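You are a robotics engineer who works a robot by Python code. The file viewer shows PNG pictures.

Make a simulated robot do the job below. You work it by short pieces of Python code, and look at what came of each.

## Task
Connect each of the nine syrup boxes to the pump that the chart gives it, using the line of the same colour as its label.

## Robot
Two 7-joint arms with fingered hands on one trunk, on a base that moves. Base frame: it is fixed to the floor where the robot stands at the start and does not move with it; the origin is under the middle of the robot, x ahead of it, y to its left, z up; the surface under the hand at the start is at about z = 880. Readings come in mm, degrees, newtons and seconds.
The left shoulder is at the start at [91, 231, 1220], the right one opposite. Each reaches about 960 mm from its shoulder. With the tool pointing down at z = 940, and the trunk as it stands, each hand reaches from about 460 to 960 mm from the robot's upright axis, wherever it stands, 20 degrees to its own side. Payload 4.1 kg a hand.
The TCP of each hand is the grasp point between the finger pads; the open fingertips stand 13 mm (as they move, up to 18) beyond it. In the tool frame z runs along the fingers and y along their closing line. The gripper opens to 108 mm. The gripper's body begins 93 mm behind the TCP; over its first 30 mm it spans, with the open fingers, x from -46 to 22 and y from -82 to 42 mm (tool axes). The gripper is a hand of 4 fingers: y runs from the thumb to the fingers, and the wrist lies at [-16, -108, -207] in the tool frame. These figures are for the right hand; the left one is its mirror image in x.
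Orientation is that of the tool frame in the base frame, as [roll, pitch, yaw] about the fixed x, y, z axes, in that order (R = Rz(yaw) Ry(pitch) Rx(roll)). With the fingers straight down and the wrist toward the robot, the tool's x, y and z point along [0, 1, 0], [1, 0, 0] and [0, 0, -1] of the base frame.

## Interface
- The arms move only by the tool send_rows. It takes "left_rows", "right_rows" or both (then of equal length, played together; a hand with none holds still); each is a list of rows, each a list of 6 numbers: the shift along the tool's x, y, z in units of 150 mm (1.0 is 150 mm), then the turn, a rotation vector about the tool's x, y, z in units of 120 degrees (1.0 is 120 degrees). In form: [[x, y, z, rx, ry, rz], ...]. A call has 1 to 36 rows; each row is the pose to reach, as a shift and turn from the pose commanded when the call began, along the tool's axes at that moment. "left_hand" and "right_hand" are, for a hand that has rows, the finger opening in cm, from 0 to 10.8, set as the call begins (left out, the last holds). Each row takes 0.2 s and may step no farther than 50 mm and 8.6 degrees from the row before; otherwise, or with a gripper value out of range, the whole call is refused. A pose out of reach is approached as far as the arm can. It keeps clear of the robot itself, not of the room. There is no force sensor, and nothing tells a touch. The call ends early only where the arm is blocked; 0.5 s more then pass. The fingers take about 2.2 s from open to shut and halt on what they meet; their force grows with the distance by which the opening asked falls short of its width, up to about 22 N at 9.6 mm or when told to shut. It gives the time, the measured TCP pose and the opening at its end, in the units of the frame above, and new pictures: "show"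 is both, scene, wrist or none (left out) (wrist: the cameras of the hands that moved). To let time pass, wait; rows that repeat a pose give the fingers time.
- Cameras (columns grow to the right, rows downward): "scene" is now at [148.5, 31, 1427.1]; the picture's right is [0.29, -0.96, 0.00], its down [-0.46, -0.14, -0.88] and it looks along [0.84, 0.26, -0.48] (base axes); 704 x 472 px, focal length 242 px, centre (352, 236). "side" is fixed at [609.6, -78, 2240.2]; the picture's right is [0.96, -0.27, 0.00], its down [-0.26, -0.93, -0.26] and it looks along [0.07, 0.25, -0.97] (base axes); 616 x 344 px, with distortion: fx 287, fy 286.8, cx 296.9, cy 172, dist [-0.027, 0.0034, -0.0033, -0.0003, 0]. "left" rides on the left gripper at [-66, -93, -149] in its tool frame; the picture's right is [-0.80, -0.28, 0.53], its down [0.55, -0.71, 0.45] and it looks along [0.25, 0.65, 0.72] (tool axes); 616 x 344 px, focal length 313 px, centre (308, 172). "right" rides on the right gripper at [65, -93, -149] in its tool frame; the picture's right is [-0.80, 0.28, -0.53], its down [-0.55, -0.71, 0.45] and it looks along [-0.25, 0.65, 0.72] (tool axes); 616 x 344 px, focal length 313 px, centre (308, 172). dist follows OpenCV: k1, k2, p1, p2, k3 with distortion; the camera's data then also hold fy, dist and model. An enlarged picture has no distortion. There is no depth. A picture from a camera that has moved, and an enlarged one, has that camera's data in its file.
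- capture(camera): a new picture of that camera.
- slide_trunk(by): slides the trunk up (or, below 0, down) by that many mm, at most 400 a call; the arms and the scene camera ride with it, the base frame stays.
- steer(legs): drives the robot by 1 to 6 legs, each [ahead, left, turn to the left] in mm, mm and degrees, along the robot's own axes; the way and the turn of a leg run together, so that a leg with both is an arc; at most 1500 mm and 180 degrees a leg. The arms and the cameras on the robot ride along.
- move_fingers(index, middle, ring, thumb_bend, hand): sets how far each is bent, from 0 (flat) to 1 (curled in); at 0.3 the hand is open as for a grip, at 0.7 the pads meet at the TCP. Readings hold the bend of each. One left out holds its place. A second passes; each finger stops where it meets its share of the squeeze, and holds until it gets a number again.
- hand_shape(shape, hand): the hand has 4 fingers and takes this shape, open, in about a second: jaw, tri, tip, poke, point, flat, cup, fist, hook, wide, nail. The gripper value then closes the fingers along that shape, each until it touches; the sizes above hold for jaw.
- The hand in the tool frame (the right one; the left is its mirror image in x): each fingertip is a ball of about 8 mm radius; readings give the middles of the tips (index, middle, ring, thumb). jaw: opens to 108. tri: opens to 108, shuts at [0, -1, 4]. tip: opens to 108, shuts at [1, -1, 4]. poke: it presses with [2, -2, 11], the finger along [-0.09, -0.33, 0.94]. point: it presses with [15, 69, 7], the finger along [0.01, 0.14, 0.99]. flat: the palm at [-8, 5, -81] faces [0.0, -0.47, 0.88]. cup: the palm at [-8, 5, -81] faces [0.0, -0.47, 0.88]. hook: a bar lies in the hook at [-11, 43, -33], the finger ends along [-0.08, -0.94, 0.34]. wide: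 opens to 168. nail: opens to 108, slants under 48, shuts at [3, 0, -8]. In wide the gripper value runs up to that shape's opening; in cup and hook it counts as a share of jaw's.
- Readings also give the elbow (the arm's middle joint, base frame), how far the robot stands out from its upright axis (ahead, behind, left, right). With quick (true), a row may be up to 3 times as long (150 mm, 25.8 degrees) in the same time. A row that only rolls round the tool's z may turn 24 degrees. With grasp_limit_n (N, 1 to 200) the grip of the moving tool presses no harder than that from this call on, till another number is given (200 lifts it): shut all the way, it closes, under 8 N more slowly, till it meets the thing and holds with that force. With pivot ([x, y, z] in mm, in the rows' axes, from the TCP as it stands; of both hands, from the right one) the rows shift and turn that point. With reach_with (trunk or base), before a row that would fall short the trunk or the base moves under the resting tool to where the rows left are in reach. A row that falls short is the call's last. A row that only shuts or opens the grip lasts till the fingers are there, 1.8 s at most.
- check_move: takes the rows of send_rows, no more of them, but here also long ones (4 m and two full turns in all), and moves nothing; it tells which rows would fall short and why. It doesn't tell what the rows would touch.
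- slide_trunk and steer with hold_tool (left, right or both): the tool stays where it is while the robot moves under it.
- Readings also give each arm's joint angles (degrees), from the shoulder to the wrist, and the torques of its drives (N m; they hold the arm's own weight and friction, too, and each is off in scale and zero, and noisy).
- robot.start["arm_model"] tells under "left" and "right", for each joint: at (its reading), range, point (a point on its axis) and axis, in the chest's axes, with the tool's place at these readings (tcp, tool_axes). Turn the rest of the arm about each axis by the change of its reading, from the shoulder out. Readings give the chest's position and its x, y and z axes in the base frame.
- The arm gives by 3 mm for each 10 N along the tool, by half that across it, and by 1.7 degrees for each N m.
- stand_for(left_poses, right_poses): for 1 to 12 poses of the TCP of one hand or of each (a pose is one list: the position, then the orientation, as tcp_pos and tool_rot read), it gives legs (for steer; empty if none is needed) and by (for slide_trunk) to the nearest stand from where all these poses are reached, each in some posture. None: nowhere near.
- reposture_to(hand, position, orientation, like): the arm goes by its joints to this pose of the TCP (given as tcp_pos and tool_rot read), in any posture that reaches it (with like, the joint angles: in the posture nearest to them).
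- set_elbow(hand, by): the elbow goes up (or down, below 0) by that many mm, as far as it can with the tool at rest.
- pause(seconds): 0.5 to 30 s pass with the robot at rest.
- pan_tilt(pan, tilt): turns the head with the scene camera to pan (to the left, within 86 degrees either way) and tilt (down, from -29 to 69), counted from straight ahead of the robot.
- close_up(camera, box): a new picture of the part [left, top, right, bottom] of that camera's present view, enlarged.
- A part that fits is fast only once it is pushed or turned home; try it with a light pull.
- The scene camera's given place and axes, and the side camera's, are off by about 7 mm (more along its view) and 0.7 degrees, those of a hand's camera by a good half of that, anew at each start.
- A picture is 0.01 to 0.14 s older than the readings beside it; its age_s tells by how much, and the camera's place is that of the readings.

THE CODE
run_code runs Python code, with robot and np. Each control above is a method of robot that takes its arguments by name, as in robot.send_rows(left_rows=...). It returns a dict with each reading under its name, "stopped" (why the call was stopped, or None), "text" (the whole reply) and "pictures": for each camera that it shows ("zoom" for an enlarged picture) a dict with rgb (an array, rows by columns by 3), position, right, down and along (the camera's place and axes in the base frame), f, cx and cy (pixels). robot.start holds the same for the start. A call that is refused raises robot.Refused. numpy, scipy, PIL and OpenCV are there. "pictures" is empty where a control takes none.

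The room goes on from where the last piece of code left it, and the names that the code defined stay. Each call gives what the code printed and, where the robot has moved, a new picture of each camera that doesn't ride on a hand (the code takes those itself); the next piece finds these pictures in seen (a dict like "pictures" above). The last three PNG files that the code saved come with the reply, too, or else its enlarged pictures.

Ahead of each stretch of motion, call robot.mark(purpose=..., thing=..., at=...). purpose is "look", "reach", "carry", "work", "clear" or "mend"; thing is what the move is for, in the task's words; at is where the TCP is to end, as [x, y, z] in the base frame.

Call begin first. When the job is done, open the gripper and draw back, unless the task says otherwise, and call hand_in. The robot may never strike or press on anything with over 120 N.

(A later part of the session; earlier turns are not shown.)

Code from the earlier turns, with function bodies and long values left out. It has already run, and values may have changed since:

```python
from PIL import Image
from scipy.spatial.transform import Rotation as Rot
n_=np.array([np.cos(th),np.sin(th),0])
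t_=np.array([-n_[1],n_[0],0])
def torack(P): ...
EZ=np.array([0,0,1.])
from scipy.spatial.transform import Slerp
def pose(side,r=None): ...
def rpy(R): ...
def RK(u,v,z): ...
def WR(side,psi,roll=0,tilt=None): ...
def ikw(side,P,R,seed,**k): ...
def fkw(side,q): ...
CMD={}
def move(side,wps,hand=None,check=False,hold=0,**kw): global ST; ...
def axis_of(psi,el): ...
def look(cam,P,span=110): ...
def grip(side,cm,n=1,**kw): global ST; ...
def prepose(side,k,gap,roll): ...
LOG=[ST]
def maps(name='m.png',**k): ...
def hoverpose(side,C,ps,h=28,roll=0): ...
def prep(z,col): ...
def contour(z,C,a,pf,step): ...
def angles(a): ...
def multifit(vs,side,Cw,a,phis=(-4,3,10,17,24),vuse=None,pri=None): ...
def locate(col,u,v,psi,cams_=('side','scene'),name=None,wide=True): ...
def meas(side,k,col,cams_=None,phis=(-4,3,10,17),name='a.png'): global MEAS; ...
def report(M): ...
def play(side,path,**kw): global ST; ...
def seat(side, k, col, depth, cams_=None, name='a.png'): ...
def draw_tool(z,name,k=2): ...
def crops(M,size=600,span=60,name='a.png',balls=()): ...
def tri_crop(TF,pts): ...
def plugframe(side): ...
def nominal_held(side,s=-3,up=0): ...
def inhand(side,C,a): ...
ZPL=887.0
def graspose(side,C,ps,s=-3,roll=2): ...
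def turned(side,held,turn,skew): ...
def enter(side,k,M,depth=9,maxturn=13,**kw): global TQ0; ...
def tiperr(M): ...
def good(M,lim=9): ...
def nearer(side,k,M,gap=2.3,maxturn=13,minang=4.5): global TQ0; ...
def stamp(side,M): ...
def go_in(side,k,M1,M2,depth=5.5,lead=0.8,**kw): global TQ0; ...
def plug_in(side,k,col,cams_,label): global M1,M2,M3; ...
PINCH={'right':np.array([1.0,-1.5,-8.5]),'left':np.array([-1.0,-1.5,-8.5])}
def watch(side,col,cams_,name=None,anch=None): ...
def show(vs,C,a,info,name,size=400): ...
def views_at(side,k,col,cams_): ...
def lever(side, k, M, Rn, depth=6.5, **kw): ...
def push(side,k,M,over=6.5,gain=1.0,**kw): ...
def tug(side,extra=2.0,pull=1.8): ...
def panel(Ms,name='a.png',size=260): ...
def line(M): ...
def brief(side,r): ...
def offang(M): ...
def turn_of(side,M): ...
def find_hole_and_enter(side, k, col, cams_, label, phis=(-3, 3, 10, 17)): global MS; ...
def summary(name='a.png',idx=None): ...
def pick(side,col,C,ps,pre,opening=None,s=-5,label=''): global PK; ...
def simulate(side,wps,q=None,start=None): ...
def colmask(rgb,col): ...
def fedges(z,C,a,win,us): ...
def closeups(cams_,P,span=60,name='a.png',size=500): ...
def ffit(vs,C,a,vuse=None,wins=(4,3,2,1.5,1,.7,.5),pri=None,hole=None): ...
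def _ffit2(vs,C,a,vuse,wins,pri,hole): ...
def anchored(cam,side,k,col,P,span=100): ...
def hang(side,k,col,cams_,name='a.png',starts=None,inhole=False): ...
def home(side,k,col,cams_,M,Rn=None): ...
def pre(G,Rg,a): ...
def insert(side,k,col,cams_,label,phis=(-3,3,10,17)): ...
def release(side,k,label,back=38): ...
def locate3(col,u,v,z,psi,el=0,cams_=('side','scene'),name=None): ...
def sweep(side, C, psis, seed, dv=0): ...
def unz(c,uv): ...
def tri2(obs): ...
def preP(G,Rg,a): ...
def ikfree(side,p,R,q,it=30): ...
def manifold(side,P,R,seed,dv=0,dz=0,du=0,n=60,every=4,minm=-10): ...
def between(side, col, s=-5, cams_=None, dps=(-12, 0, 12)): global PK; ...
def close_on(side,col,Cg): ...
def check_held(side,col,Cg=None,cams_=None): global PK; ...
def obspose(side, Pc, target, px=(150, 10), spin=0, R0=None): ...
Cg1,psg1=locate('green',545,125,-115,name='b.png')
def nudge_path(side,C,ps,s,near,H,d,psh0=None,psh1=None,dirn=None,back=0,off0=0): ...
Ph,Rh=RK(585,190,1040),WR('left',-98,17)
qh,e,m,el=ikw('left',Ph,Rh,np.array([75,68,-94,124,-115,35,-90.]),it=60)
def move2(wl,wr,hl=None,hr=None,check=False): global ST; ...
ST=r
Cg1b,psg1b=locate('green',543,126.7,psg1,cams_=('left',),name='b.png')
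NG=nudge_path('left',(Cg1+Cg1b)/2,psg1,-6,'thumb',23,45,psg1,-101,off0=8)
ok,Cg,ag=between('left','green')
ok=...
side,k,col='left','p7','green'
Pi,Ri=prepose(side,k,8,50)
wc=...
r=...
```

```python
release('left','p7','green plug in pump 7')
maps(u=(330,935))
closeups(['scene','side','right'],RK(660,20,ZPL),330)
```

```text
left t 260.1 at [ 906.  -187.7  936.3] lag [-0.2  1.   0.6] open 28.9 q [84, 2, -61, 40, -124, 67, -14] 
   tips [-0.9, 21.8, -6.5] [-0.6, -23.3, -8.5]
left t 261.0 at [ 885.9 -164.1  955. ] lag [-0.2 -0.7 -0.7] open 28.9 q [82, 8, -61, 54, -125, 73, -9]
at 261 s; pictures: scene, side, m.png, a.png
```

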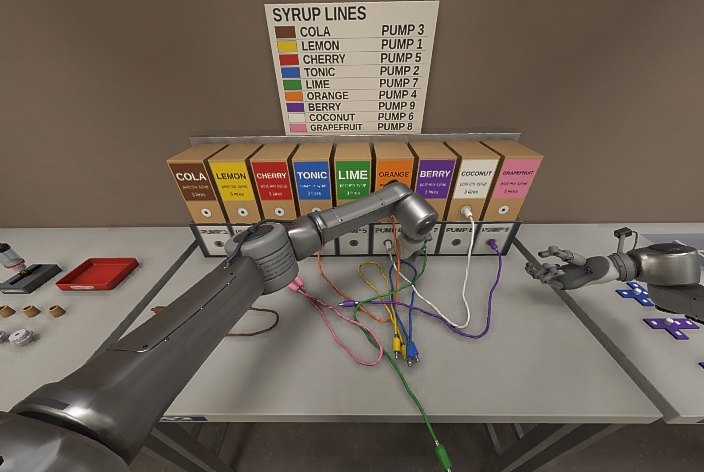

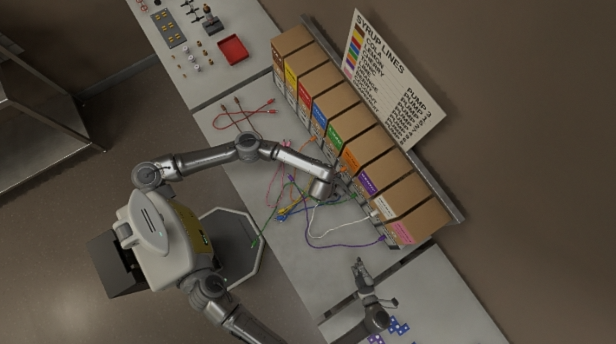

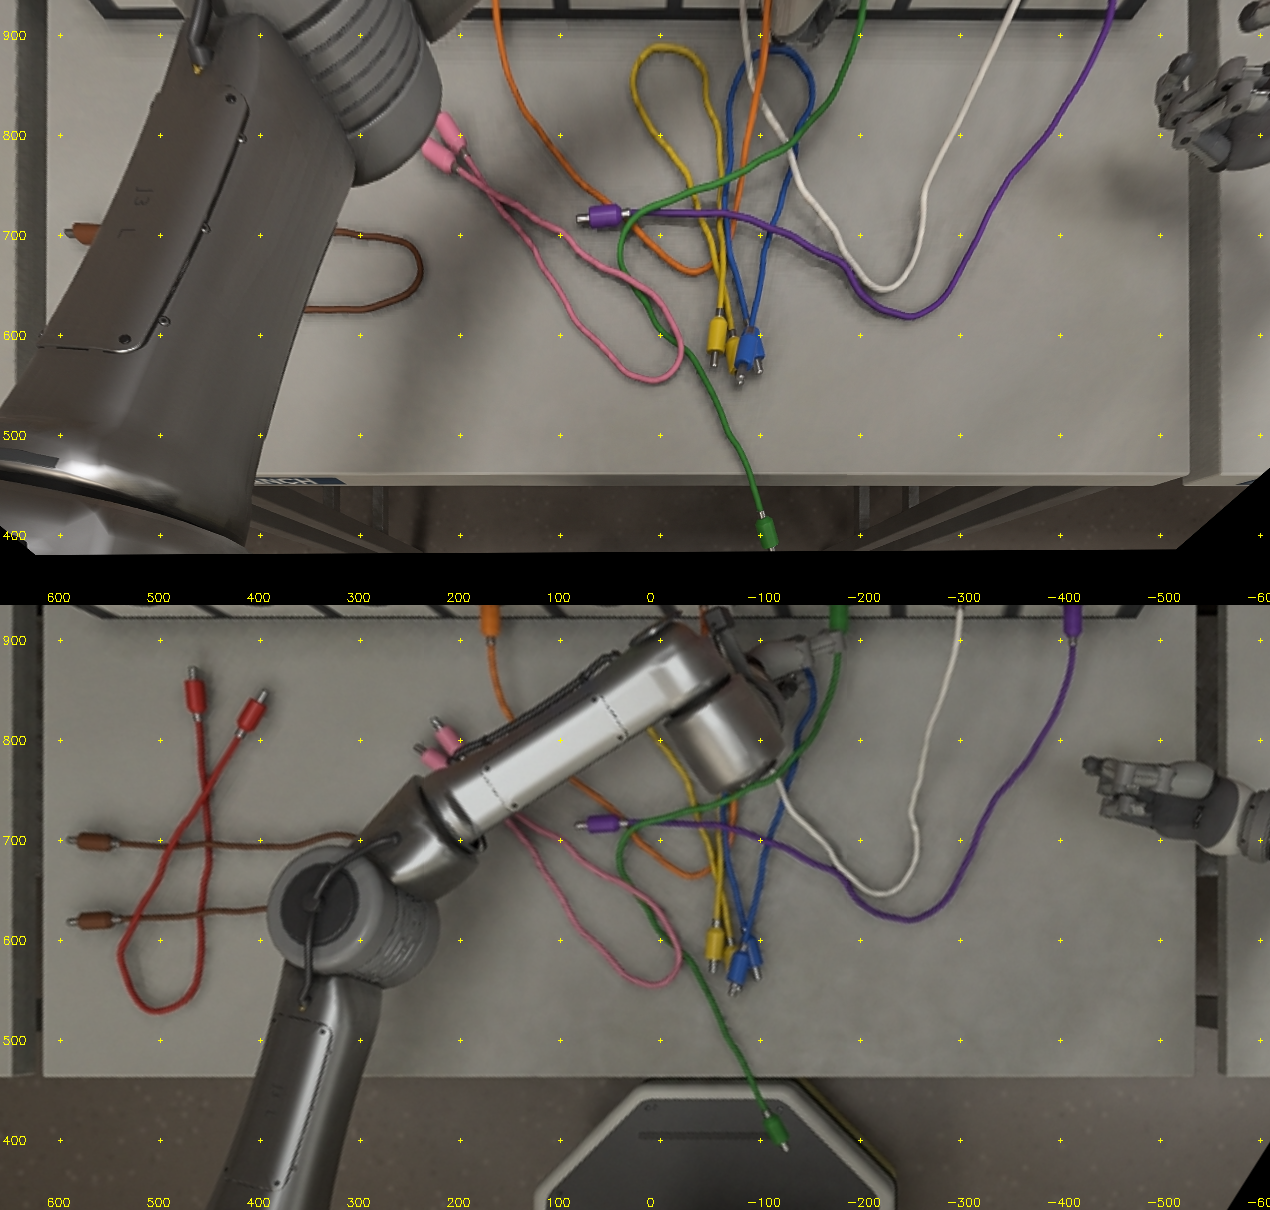

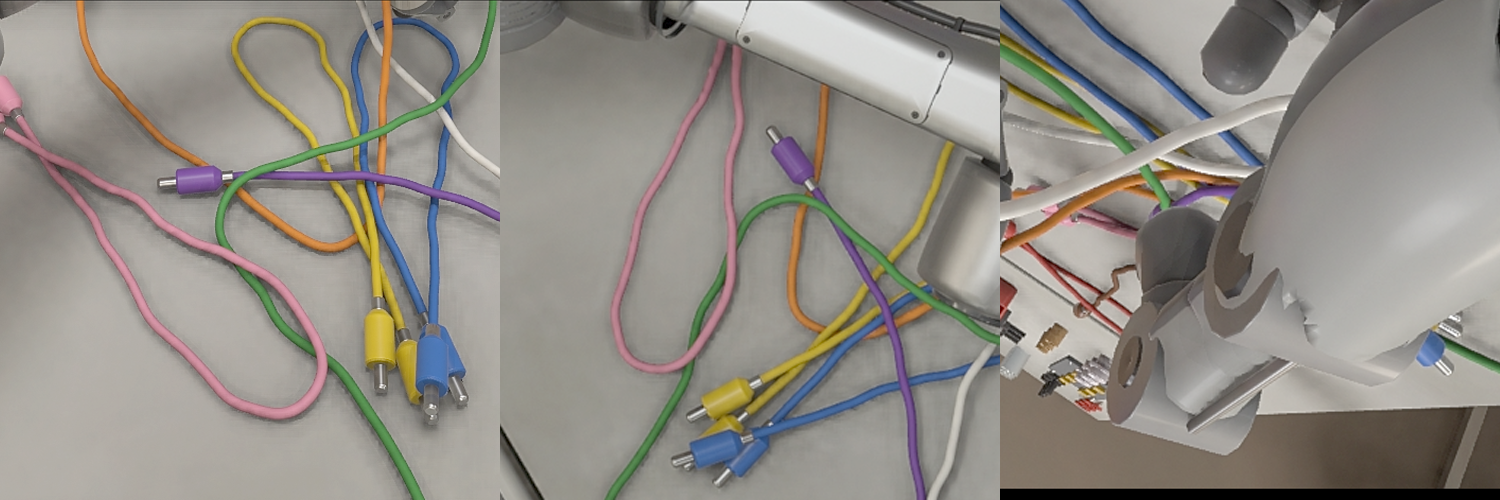

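```python
Cg2,ag2=locate3('green',412,-112,865,-155,-20,name='b.png')
def linepose(side,P,psi,tilt,roll=0):
    R=WR(side,psi,roll,tilt); return P-R@PINCH[side],R
qR=np.array(ST['right_joint angles'])
def rng(side,P,tilt,psis,seed,roll=0,dv=0):
    out=[]; q=np.array(seed,float)
    for ps in psis:
        G,Rg=linepose(side,P-t_*dv,ps,tilt,roll); q,e,m,el=ikw(side,G,Rg,q,it=50); out.append('%d:%s'%(ps,round(m) if e<0.5 else 'x'))
    print(side,torack(P).round(),tilt,' '.join(out))
seed=[92,50,-110,100,-110,90,15]
for P in(RK(510,-66,886),RK(590,-400,886),RK(540,-270,888),RK(560,-470,888)):
    for tilt in(5,32):
        rng('right',P,tilt,range(20,-111,-10),seed); rng('right',P,tilt,range(20,171,15),seed)
G,Rg=linepose('left',Cg2,angles(ag2)[0],32+angles(ag2)[1])
print(manifold('left',G,Rg,[68,37,-75,117,-100,48,-150],minm=-10,every=5))
```

```text
green [ 408.5 -113.   859.6] [-154.7  -27.2] inliers [65, 142]
right [510. -66. 886.] 5 20:20 10:23 0:26 -10:29 -20:30 -30:30 -40:30 -50:30 -60:31 -70:32 -80:34 -90:36 -100:38 -110:37
right [510. -66. 886.] 5 20:20 35:15 50:10 65:4 80:x 95:x 110:x 125:0 140:5 155:11 170:15
right [510. -66. 886.] 32 20:11 10:16 0:20 -10:25 -20:29 -30:28 -40:27 -50:26 -60:26 -70:25 -80:26 -90:26 -100:28 -110:30
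right [510. -66. 886.] 32 20:11 35:5 50:x 65:x 80:x 95:x 110:x 125:x 140:x 155:x 170:x
right [ 590. -400.  886.] 5 20:17 10:20 0:23 -10:23 -20:22 -30:21 -40:21 -50:20 -60:20 -70:20 -80:20 -90:21 -100:22 -110:23
right [ 590. -400.  886.] 5 20:17 35:14 50:14 65:16 80:20 95:27 110:x 125:x 140:x 155:x 170:x
right [ 590. -400.  886.] 32 20:5 10:6 0:8 -10:12 -20:17 -30:18 -40:18 -50:18 -60:18 -70:17 -80:17 -90:16 -100:16 -110:15
right [ 590. -400.  886.] 32 20:5 35:5 50:7 65:27 80:x 95:x 110:x 125:x 140:x 155:x 170:x
right [ 540. -270.  888.] 5 20:7 10:10 0:14 -10:18 -20:21 -30:23 -40:23 -50:23 -60:24 -70:24 -80:25 -90:27 -100:29 -110:31
right [ 540. -270.  888.] 5 20:7 35:2 50:x 65:x 80:x 95:4 110:9 125:4 140:x 155:x 170:x
right [ 540. -270.  888.] 32 20:x 10:x 0:3 -10:7 -20:12 -30:17 -40:21 -50:21 -60:21 -70:21 -80:20 -90:20 -100:21 -110:21
right [ 540. -270.  888.] 32 20:x 35:x 50:x 65:3 80:12 95:16 110:x 125:x 140:x 155:x 170:x
right [ 560. -470.  888.] 5 20:18 10:20 0:22 -10:24 -20:22 -30:21 -40:21 -50:20 -60:20 -70:19 -80:19 -90:20 -100:20 -110:21
right [ 560. -470.  888.] 5 20:18 35:16 50:17 65:21 80:27 95:x 110:x 125:x 140:x 155:x 170:x
right [ 560. -470.  888.] 32 20:3 10:8 0:9 -10:11 -20:14 -30:17 -40:17 -50:17 -60:17 -70:16 -80:16 -90:15 -100:15 -110:15
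right [ 560. -470.  888.] 32 20:3 35:x 50:x 65:32 80:23 95:5 110:x 125:x 140:x 155:x 170:x
[(-7, [141, -13, -115, 130, -171, 47, -16], [436, -17, 1390]), (1, [132, -7, -113, 129, -163, 46, -32], [486, 20, 1378]), (8, [124, -2, -110, 128, -156, 47, -47], [530, 62, 1356]), (14, [114, 3, -106, 127, -150, 49, -62], [568, 106, 1321]), (18, [104, 8, -102, 126, -145, 53, -77], [596, 151, 1273]), (18, [94, 12, -96, 126, -142, 58, -91], [612, 195, 1214]), (18, [82, 15, -89, 126, -141, 64, -104], [611, 234, 1147]), (18, [71, 16, -81, 126, -141, 71, -117], [595, 264, 1076]), (18, [71, 16, -81, 126, -141, 71, -117], [595, 264, 1076]), (18, [59, 15, -73, 126, -142, 78, -129], [562, 282, 1007]), (18, [47, 13, -66, 126, -145, 85, -141], [515, 288, 944]), (15, [36, 9, -58, 127, -149, 92, -153], [458, 282, 891]), (6, [25, 4, -52, 128, -154, 97, -166], [394, 263, 851]), (-7, [15, -2, -47, 128, -160, 101, -179], [328, 234, 826])]
at 261 s; pictures: b.png
```

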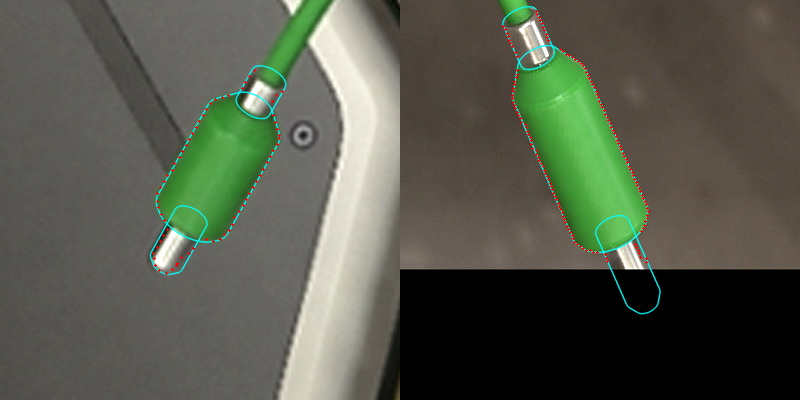

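```python
psg,elg=angles(ag2)
G,Rg=linepose('right',Cg2-ag2*5,psg,32+elg)
q=np.array(seed,float)
for ps in range(0,-156,-10): q,e,m,el=ikw('right',*linepose('right',RK(480,-150,930),ps,5),q,it=50)
print(q.round())
for o in manifold('right',G,Rg,q,minm=-10,every=4): print(o)
wps=[(RK(640,-380,1020),WR('right',-20,45,20),45),(RK(480,-230,990),WR('right',-95,10,8),45),(G+EZ*55,Rg,40),(G,Rg,15)]
simulate('right',wps); r=move('right',wps,check=True)
for ps in(-60,-90):
    G2,R2=linepose('right',RK(560,-470,889),ps,32); print(ps); r=move('right',[(G2+EZ*60,R2,45),(G2,R2,20)],check=True)
```

```text
[ 63.  75. -80. 124. -63.  59. 109.]
(-6, [100, 59, -145, 150, 42, -9, 4], [528, -424, 1307])
(-4, [101, 58, -148, 148, 30, -6, 14], [533, -416, 1312])
(-4, [101, 57, -151, 146, 19, -3, 25], [535, -412, 1314])
(-5, [102, 56, -152, 144, 8, -1, 36], [537, -409, 1315])
(-5, [101, 56, -152, 142, -4, 1, 47], [538, -409, 1313])
(-4, [101, 56, -151, 140, -14, 3, 58], [538, -410, 1311])
(-2, [100, 57, -149, 137, -25, 5, 69], [537, -413, 1307])
(1, [99, 58, -146, 135, -36, 7, 80], [535, -418, 1301])
(5, [97, 59, -142, 134, -46, 10, 91], [531, -426, 1293])
(11, [94, 61, -136, 133, -55, 14, 102], [525, -437, 1281])
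(12, [89, 63, -129, 132, -64, 20, 110], [516, -453, 1264])
(13, [83, 65, -120, 131, -70, 26, 117], [503, -470, 1240])
(13, [76, 67, -109, 131, -75, 32, 121], [488, -487, 1213])
(13, [67, 68, -99, 131, -79, 39, 124], [471, -500, 1183])
(13, [59, 69, -87, 131, -81, 46, 126], [454, -510, 1151])
(13, [59, 69, -87, 131, -81, 46, 126], [454, -510, 1151])
(13, [50, 67, -76, 131, -84, 53, 128], [436, -515, 1118])
(13, [41, 65, -65, 131, -86, 60, 128], [417, -516, 1082])
(14, [33, 62, -55, 130, -88, 68, 129], [397, -512, 1043])
(14, [26, 57, -45, 130, -90, 77, 129], [376, -500, 1002])
(14, [20, 50, -36, 130, -93, 86, 129], [353, -479, 959])
(15, [15, 43, -27, 129, -96, 96, 128], [332, -450, 918])
(9, [11, 35, -20, 129, -99, 106, 126], [312, -411, 881])
(-1, [8, 26, -13, 129, -103, 116, 124], [295, -365, 850])
sim [0.  9.4] [ 58.  68. -86. 131. -82.  47. 126.]
31 every row is in reach
right fingertips at the last pose, as now bent (base frame): [[411.0, 30.0, 860.0], [439.0, 20.0, 903.0], [454.0, 30.0, 911.0], [442.0, -2.0, 862.0]]
-60
20 every row is in reach
right fingertips at the last pose, as now bent (base frame): [[656.0, -306.0, 888.0], [651.0, -265.0, 920.0], [638.0, -249.0, 918.0], [686.0, -272.0, 889.0]]
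-90
23 every row is in reach
right fingertips at the last pose, as now bent (base frame): [[649.0, -296.0, 888.0], [665.0, -258.0, 920.0], [662.0, -238.0, 918.0], [692.0, -281.0, 889.0]]
at 261 s; pictures: scene, side
```

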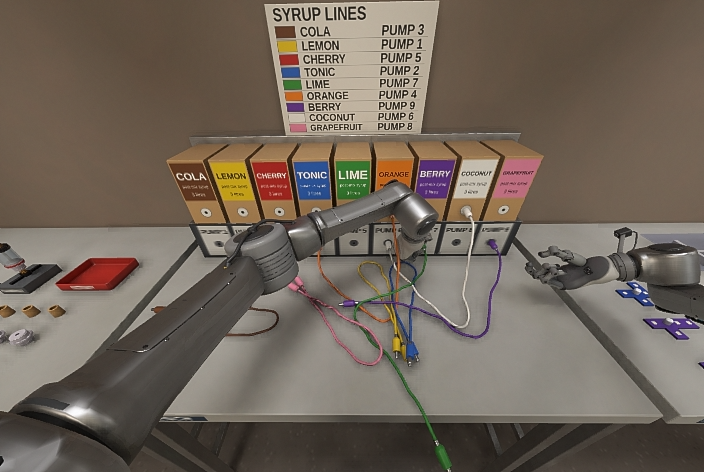

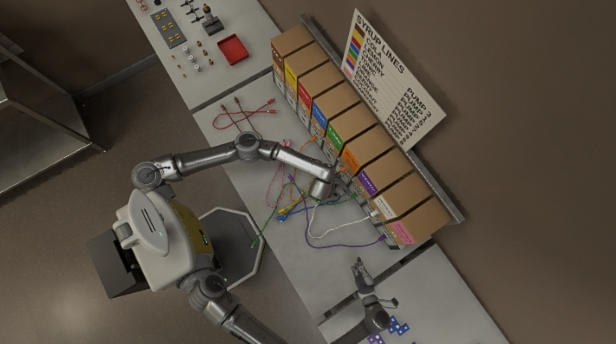

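```python
PoL,RoL=obspose('left',RK(600,490,1230),RK(910,-290,1000),px=(120,20))
print('L obs TCP',torack(PoL).round(),'turn',np.degrees(Rot.from_matrix(RoL@CMD['left'][1].T).magnitude()).round())
RL=CMD['left'][1]; sl=Slerp([0,1],Rot.from_matrix([RL,RoL]))
wl=[(RK(835,-165,1040),RL,35),(RK(760,-90,1165),sl(0.15).as_matrix(),45),(RK(700,170,1170),sl(0.6).as_matrix(),48),(PoL,RoL,45)]
simulate('left',wl)
A_,U_=plugframe('right'); Rg=WR('right',psg,0,32+elg-1)
G=Cg2-ag2*5+Rg@U_*1.2-Rg@PINCH['right']
wr=[(RK(640,-380,1020),WR('right',-20,45,20),48),(RK(480,-230,985),WR('right',-95,10,8),48),(G+EZ*55,Rg,45),(G+EZ*18,Rg,20),(G,Rg,8)]
r=move2(wl,wr,check=True)
def between3(side,col,cams_,C0,a0):
    global PK
    vs=[prep(look(c,C0,90),col) for c in cams_]; out=[]; p,R=pose(side)
    for ds in(-4,4):
        for dl in(-3,3):
            for dz in(-3,3):
                out.append(ffit(vs,C0+a0*ds+np.cross(EZ,a0)*dl+EZ*dz,a0,wins=(4,3,2,1.5,1,.7,.5)))
    Cg,ag,inl,info=max(out,key=lambda o:sum(o[2])); PK=dict(vs=vs,C=Cg,a=ag,info=info); print('  between',inl,inhand(side,Cg,ag),torack(Cg).round(1),np.round(angles(ag),1))
    return Cg,ag,inl
if 'fall short' not in r['text']:
    robot.mark(purpose='mend',thing='second green plug, hanging over the table edge',at=G.round().tolist())
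    r=move2(wl,wr)
    Cg,ag,inl=between3('right','green',['right','side','scene'],Cg2,ag2); panel([PK],'b.png',400)
    Image.fromarray(robot.capture(camera='left')['pictures']['left']['rgb']).save('a.png')
```

```text
L obs TCP [ 586.  315. 1164.] turn 56.0
sim [ 0.  14.6] [  24.  118.  -54.  129.   17.   44. -142.]
31 every row is in reach
left fingertips at the last pose, as now bent (base frame): [[476.0, 475.0, 1142.0], [441.0, 512.0, 1152.0], [421.0, 512.0, 1147.0], [458.0, 481.0, 1183.0]]
right fingertips at the last pose, as now bent (base frame): [[411.0, 30.0, 862.0], [438.0, 19.0, 905.0], [453.0, 29.0, 913.0], [442.0, -3.0, 864.0]]
left t 268.3 at [ 586.8  314.9 1162.2] lag [ 0.9 -0.2 -1.5] open 28.9 q [0, 62, 17, 116, -56, 71, -69] 
right t 268.3 at [ 411.2 -109.5  854.1] lag [-0.6  0.3 -0.3] open 28.7 q [50, 69, -78, 132, -84, 51, 126] 
  between [92, 9, 54] vs pinch along,up,y [ 4.8 -2.1 -0.5] turned 2.9 skew -0.3 [ 408.8 -112.9  858.5] [-154.3  -25.5]
at 268 s; pictures: scene, side, b.png, a.png
```

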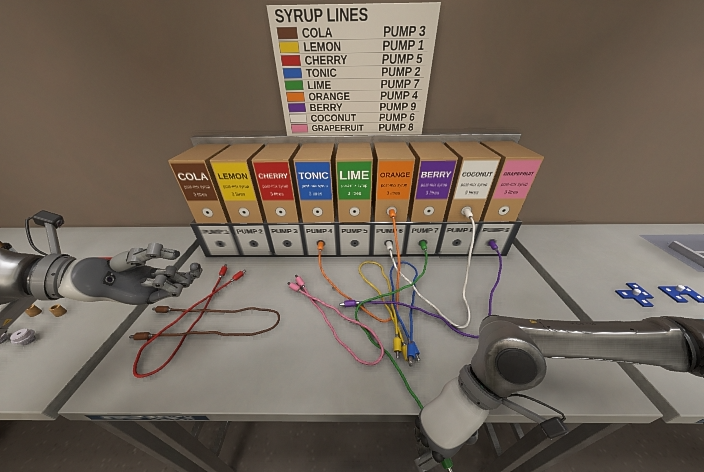

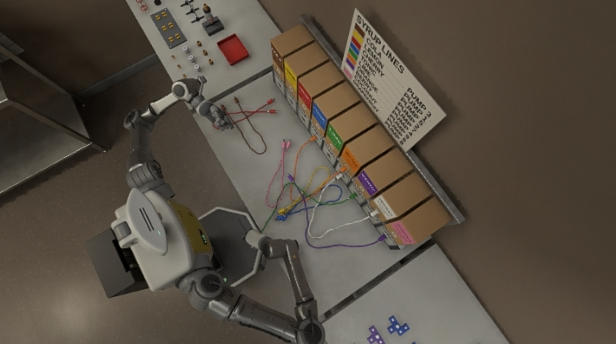

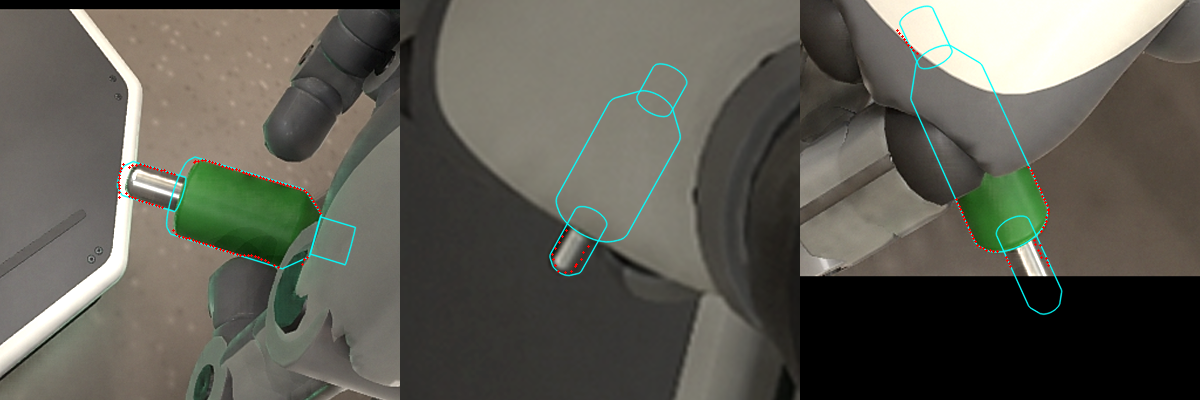

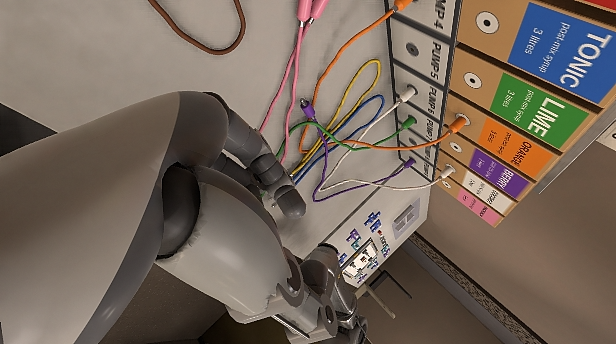

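```python
side='right'
r=grip(side,0.0,n=5); LOG.append(r)
Gs,Rs=graspose(side,RK(615,-482,ZPL),-18,s=-5,roll=0); Gs=Gs+EZ*1.2
ws=[(RK(420,-125,950),WR(side,-150,0,8),30),(RK(445,-190,1140),WR(side,-125,0,15),45),(RK(480,-390,1090),WR(side,-70,0,25),45),(RK(550,-465,950),WR(side,-30,0,32),40),(Gs+EZ*14-axis_of(-18,0)*14,Rs,25),(Gs,Rs,8)]
simulate(side,ws); r2=move(side,ws,check=True)
if r['right_opening']>9 and 'every row is in reach' in r2['text']:
    robot.mark(purpose='mend',thing='second green plug: lay it aside, clear of the edge and of the other plugs',at=Gs.round().tolist())
    r=move(side,ws)
    closeups(['right','scene','side'],RK(615,-482,ZPL),150)
    maps(u=(400,935))
```

```text
right t 270.6 at [ 411.  -109.8  856.3] lag [-0.8  0.   1.9] open 12.7 q [50, 69, -78, 132, -84, 51, 126] 
   tips [6.2, 12.6, -8.5] [0.7, -12.5, -10.4]
sim [0.  0.9] [  72.   88.  -98.  121. -136.   89.   -0.]
27 every row is in reach
right fingertips at the last pose, as now bent (base frame): [[727.0, -298.0, 892.0], [686.0, -281.0, 930.0], [666.0, -279.0, 928.0], [722.0, -272.0, 891.0]]
right t 276.5 at [ 610.9 -483.2  884.1] lag [-2.4 -0.2  2.4] open 11.9 q [87, 85, -118, 121, -134, 84, 6]
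at 277 s; pictures: scene, side, a.png, m.png
```

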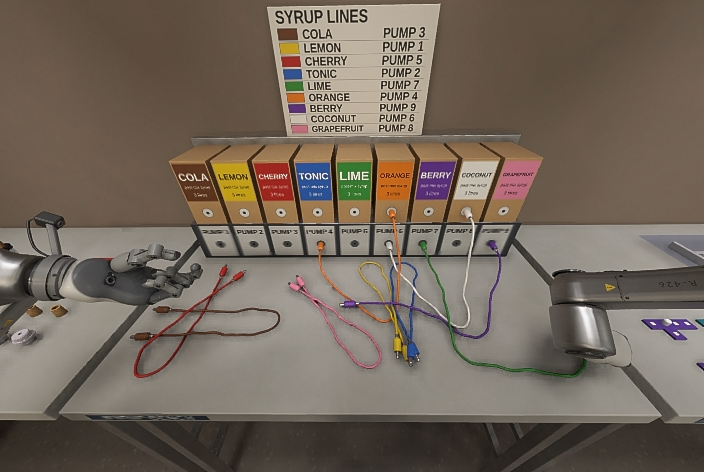

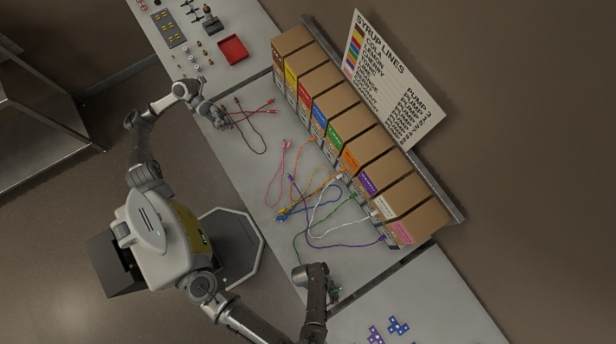

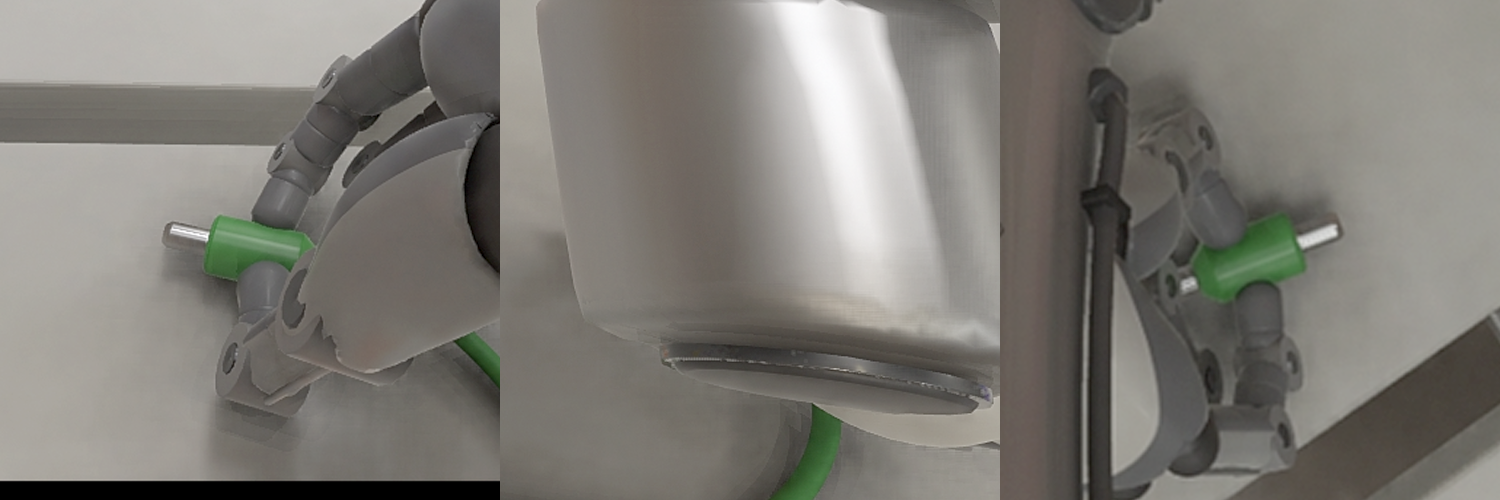

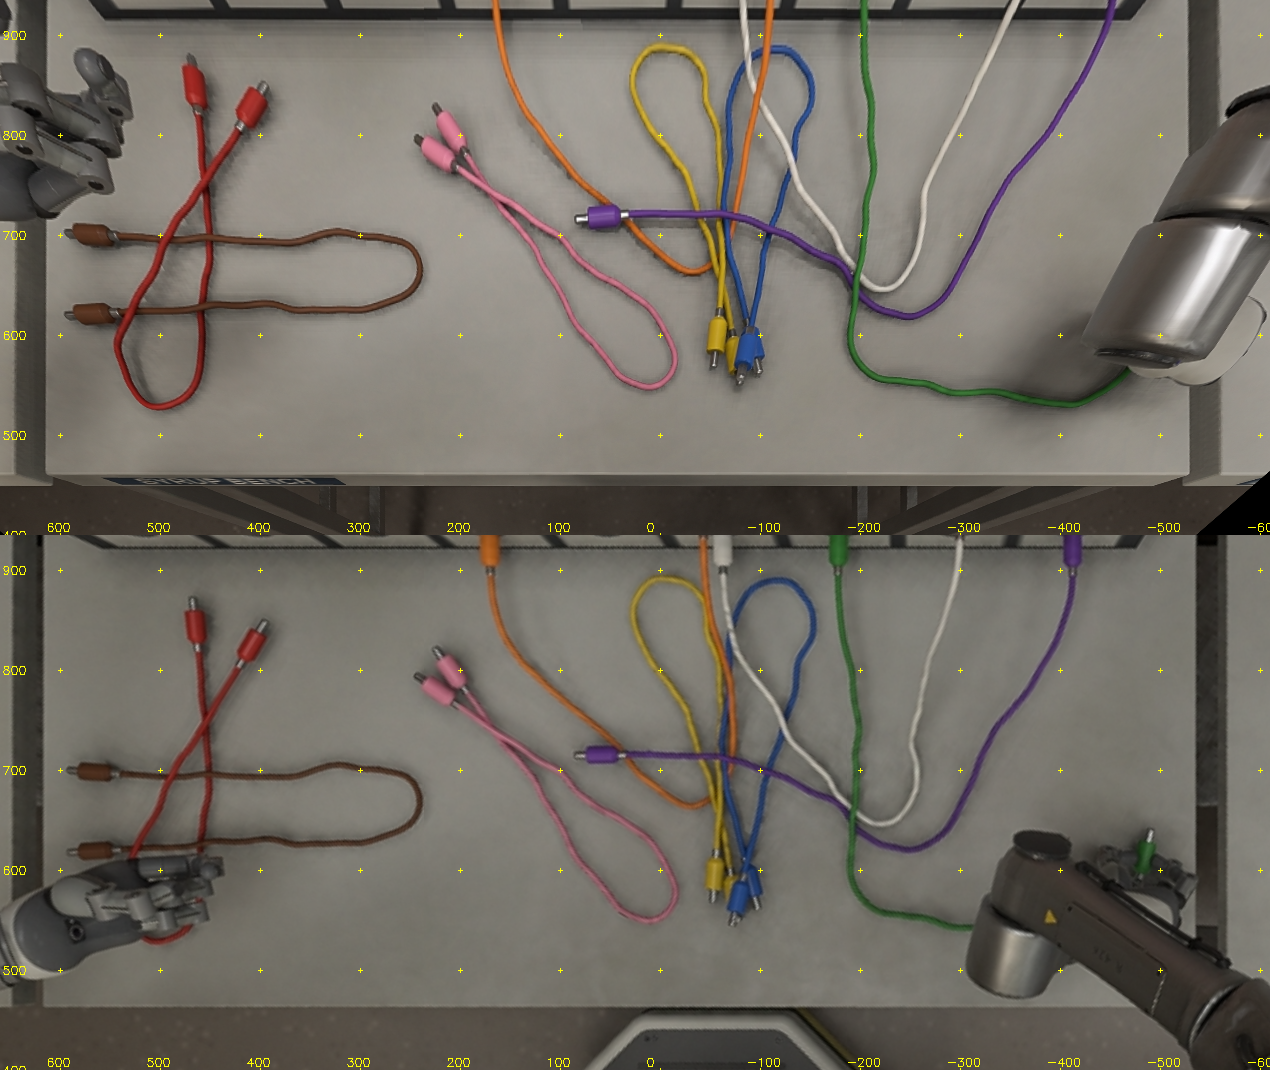

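```python
p0,R0=CMD['right']
robot.mark(purpose='clear',thing='second green plug, laid aside',at=(p0+EZ*45).round().tolist())
grip('right',2.9); r=move('right',[(p0+EZ*45-R0[:,2]*8,R0,22)])
CpA,pspA=locate('pink',782,225,55,name='b.png'); CpB,pspB=locate('pink',803,210,33)
a=axis_of(pspA,0); print('B in A frame: along, left',((CpB-CpA)@a).round(1),((CpB-CpA)@np.cross(EZ,a)).round(1))
closeups(['scene','side'],RK(770,200,ZPL),200); closeups(['right','side'],RK(600,-482,ZPL),200,name='c.png')
print([torack(x).round().tolist() for x in fkw('left',np.array(ST['left_joint angles']))[2][[3,4,5,6]]])
```

```text
right t 278.2 at [ 611.1 -483.6  882.8] lag [-2.2 -0.6  1.1] open 30.3 q [87, 85, -118, 121, -134, 84, 6] 
   tips [1.8, 22.6, -7.8] [0.0, -24.4, -9.1]
right t 279.3 at [ 606.4 -482.2  933.6] lag [-2.8 -0.5  0.1] open 29.5 q [93, 91, -116, 125, -131, 87, -1] 
pink [778.6 220.4 887. ] 54.3 inliers [67, 99]
pink [799.3 207.3 887.1] 32.7 inliers [57, 81]
B in A frame: along, left 1.5 -24.5
[[244.0, 621.0, 1026.0], [347.0, 620.0, 1063.0], [507.0, 532.0, 1209.0], [523.0, 483.0, 1189.0]]
at 279 s; pictures: scene, side, b.png, a.png, c.png
```

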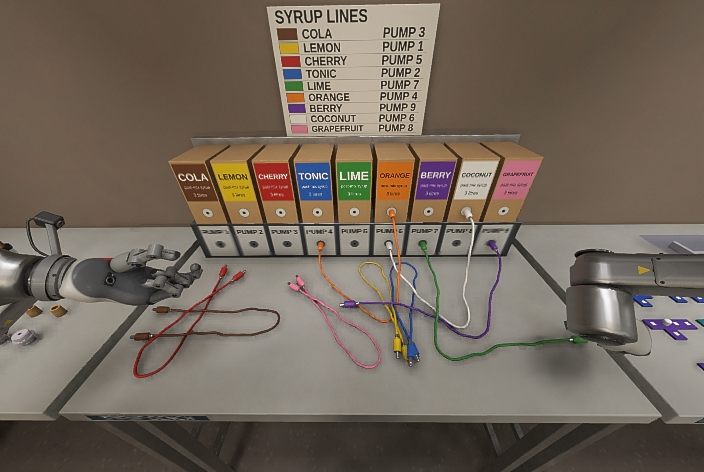

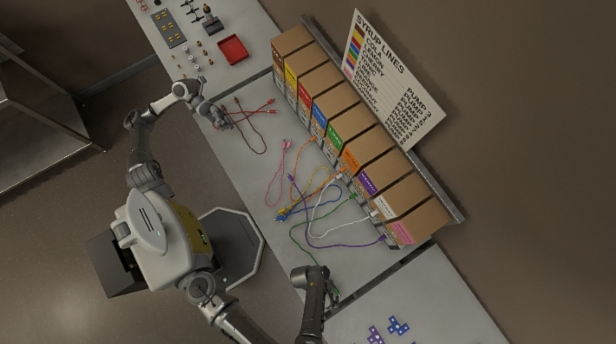

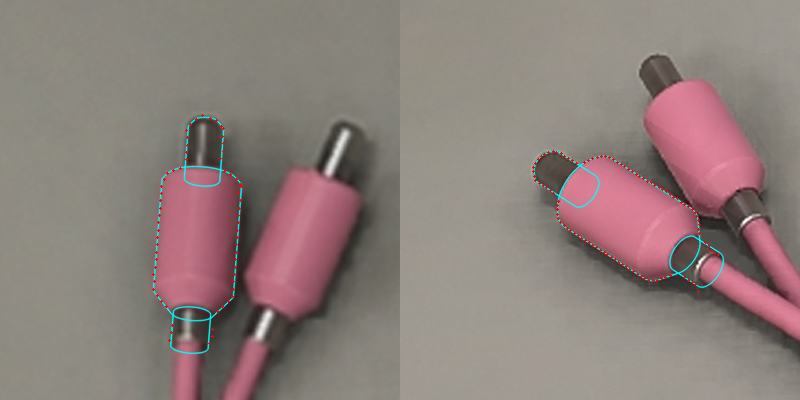

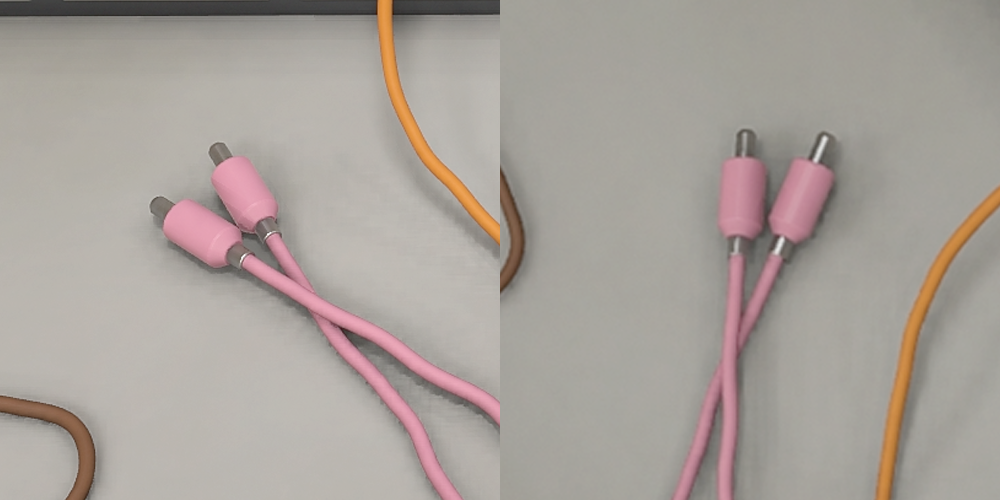

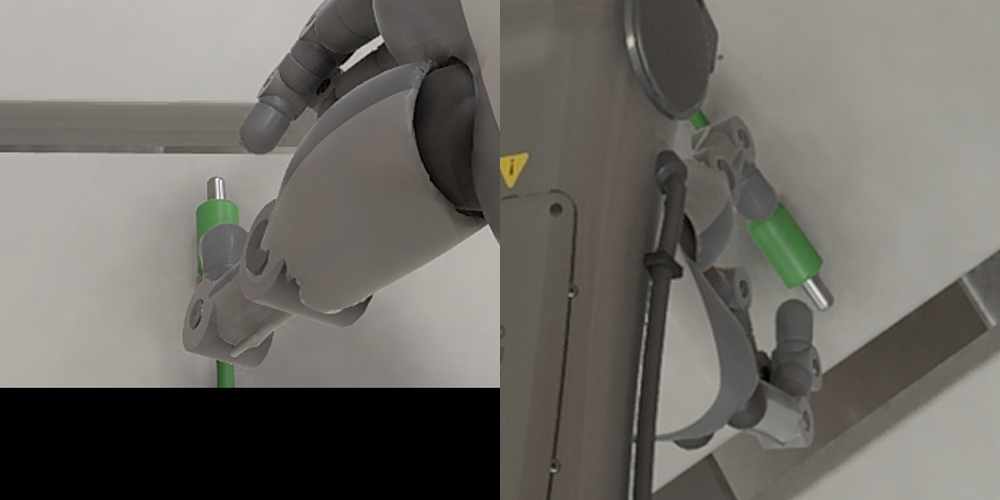

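```python
NP=nudge_path('right',CpA,pspA,-5,'index',21,52,pspA,66,off0=11)
wr=[(RK(600,-400,1010),WR('right',-10,0),45),(RK(640,0,1040),WR('right',25,-8),48),(NP[0][0]+EZ*45,NP[0][1],42)]+NP
PL,RL=CMD['left']; d=RK(910,-290,1000)-RK(600,490,1230); d/=np.linalg.norm(d)
wl=[(PL-d*110,RL,20)]
simulate('right',wr); r=move2(wl,wr,check=True)
if 'fall short' not in r['text']:
    robot.mark(purpose='reach',thing='first pink plug',at=NP[-1][0].round().tolist())
    r=move2(wl,wr)
    ok,Cg,ag=between('right','pink')
    if ok: ok=close_on('right','pink',Cg)
    print(ok); panel([PK],'b.png',400); closeups(['right','side','scene'],Cg,170)
```

```text
sim [0.  5.4] [ 104.    6. -106.   84. -130.   60.  -23.]
30 every row is in reach
left fingertips at the last pose, as now bent (base frame): [[410.0, 558.0, 1171.0], [375.0, 595.0, 1181.0], [355.0, 595.0, 1176.0], [392.0, 564.0, 1212.0]]
right fingertips at the last pose, as now bent (base frame): [[653.0, 441.0, 888.0], [623.0, 412.0, 919.0], [616.0, 393.0, 917.0], [608.0, 445.0, 888.0]]
left t 285.7 at [ 547.4  414.  1191.4] lag [ 0.7  0.3 -1.4] open 28.9 q [-8, 64, 33, 107, -47, 84, -75] 
right t 285.7 at [734.3 246.3 881.3] lag [0.9 1.3 0.8] open 28.9 q [104, 7, -105, 86, -130, 62, -23] 
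  between [121] vs pinch along,up,y [ 4.6 -1.8  7.1] turned 0.3 skew -5.5 [739.8 244.8 887.3] 71.4
False
at 286 s; pictures: scene, side, b.png, a.png
```

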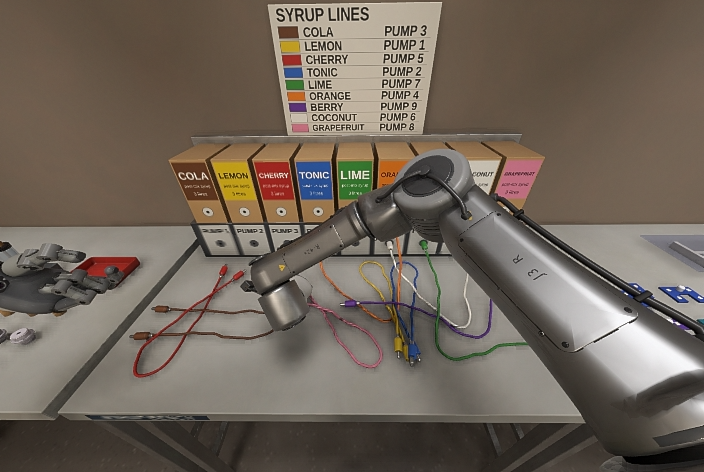

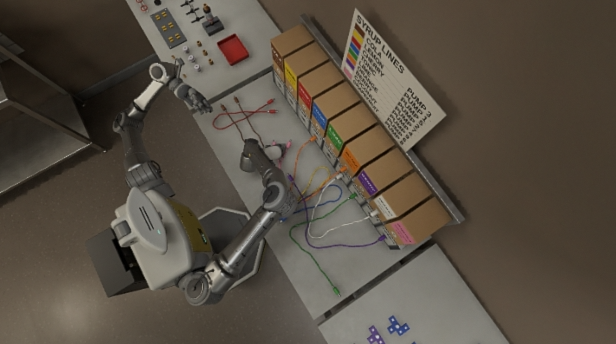

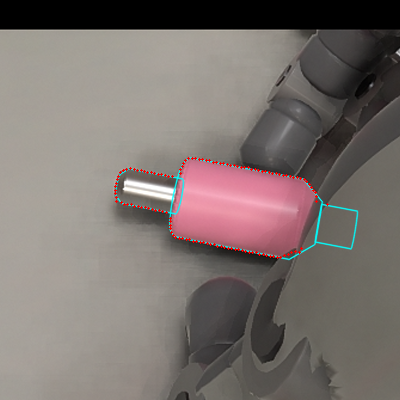

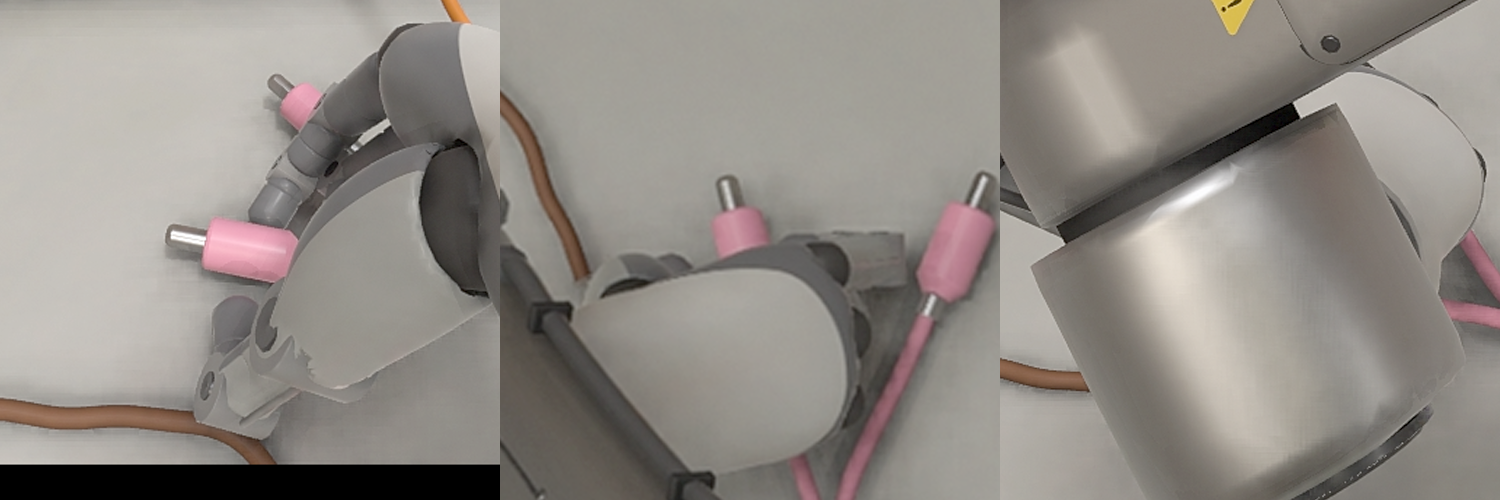

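```python
side,k,col='right','p8','pink'
ok=close_on(side,col,Cg)
Pi,Ri=prepose(side,k,8,53)
wc=[(RK(728,235,950),WR(side,60,8),30),(RK(700,130,1190),WR(side,20,45),48),(RK(680,-150,1220),WR(side,-30,60),48),(RK(685,-350,1050),WR(side,-35,58),48),(RK(785,-328,962),WR(side,-12,54),40),(Pi-n_*40,Ri,30),(Pi,Ri,20)]
simulate(side,wc+[(Pi+n_*28,Ri,10)]); r=move(side,wc+[(Pi+n_*28,Ri,14)],check=True)
if ok and 'every row is in reach' in r['text']:
    robot.mark(purpose='carry',thing='pink plug to pump 8',at=Pi.round().tolist())
    r=move(side,wc)
    M=insert(side,k,col,['right','left','side','scene'],'pink plug into pump 8',phis=(-3,3,10,17,24))
```

```text
right t 287.2 at [734.3 246.3 880.8] lag [0.9 1.3 0.3] open 12.8 q [104, 7, -105, 86, -130, 62, -23] 
   tips [2.4, 13.9, -8.4] [0.1, -14.1, -8.6]
  held [97] vs pinch along,up,y [ 4.4 -1.3  1.8] turned 0.8 skew -7.3
sim [ 0.  18.1] [ 69.  64. -76.  66. -82.  55. -49.]
32 every row is in reach
right fingertips at the last pose, as now bent (base frame): [[958.0, -27.0, 928.0], [930.0, -51.0, 967.0], [911.0, -51.0, 970.0], [954.0, -11.0, 950.0]]
right t 293.7 at [ 885.3 -287.5  931.4] lag [ 0.1  0.6 -2.7] open 12.2 q [78, 69, -94, 75, -74, 46, -46] 
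right t 294.5 at [ 892.6 -283.1  933.3] lag [ 0.3 -0.2 -0.3] open 11.6 q [78, 68, -94, 74, -74, 46, -46] 
   tips [[2.5, 14.5, -7.2], [1.1, -14.1, -8.9]] force [ 0.2  0.1 -0.4]
right t 296.0 at [ 896.6 -284.2  932.3] lag [-1.  -0.8 -0.2] open 11.7 q [78, 67, -93, 72, -74, 47, -46] 
   tips [[2.5, 14.5, -7.2], [1.1, -14.1, -8.9]] force [ 1.8 -0.7  0. ]
right t 297.2 at [ 899.9 -287.   934.5] lag [-0.9  0.9 -1.1] open 11.7 q [78, 67, -93, 71, -73, 47, -48] 
   tips [[3.1, 15.2, -7.7], [0.9, -12.7, -9.3]] force [ 3.5 -2.9  1. ]
right t 299.0 at [ 908.8 -287.1  936.8] lag [-8.8  2.   0.3] open 12.5 q [78, 65, -92, 68, -72, 48, -50] 
   tips [[3.1, 15.2, -7.7], [0.9, -12.7, -9.3]] force [20.8 -4.1  0.8]
right t 300.3 at [ 907.7 -287.6  935.9] lag [ 1.7  1.6 -0.6] open 12.0 q [80, 66, -95, 70, -71, 47, -49] 
   tips [[3.3, 14.1, -8.0], [0.9, -12.7, -9.3]] force [-4.9 -2.7  3. ]
   ['right:p8/70', 'left:p8/69', 'side:p8/36', 'scene:b7/72'] | tip [-9.9 -5.1  0.5] yaw,pitch [-8.9  5. ] inl [100, 69, 45, 63] vs pinch along,up,y [ 2.9 -0.1  2. ] turned 10.1 skew -4.8
   ['right:p8/60', 'left:p8/65', 'side:p8/32', 'scene:b7/72'] | tip [-2.3  0.2  0.7] yaw,pitch [-8.5  5.8] inl [90, 81, 36, 56] vs pinch along,up,y [ 3.3 -1.9  3.1] turned 10.2 skew -5.7
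   ['right:p8/59', 'left:p8/63', 'side:p8/34', 'scene:b7/72'] | tip [ 2.4 -0.3  0.4] yaw,pitch [-7.9  6.5] inl [58, 62, 19, 52] vs pinch along,up,y [ 3.9 -2.   2.6] turned 10.2 skew -6.6
   ['right:p8/60', 'left:p8/65', 'side:b7/39', 'scene:b7/72'] | tip [ 4.3 -0.4  0.5] yaw,pitch [-2.7  1.8] inl [56, 65, 21, 49] vs pinch along,up,y [ 2.1 -1.9  2.5] turned 3.6 skew -5.9
   ['right loose', 'left:b7/67', 'side:b7/36', 'scene:b7/72'] | tip [14.3  0.1  0.1] yaw,pitch [0.2 0.4] inl [53, 55, 19, 49] vs pinch along,up,y [ 3.4 -2.5  4.5] turned 0.4 skew -6.6
   ['right:p8/44', 'left loose', 'side:b7/37', 'scene:b7/72'] | tip [13.9 -0.   0.2] yaw,pitch [0.1 0.6] inl [58, 58, 18, 51] vs pinch along,up,y [ 4.  -2.2  3.5] turned 0.2 skew -6.6
SEATED
at 300 s; pictures: scene, side, a.png
```

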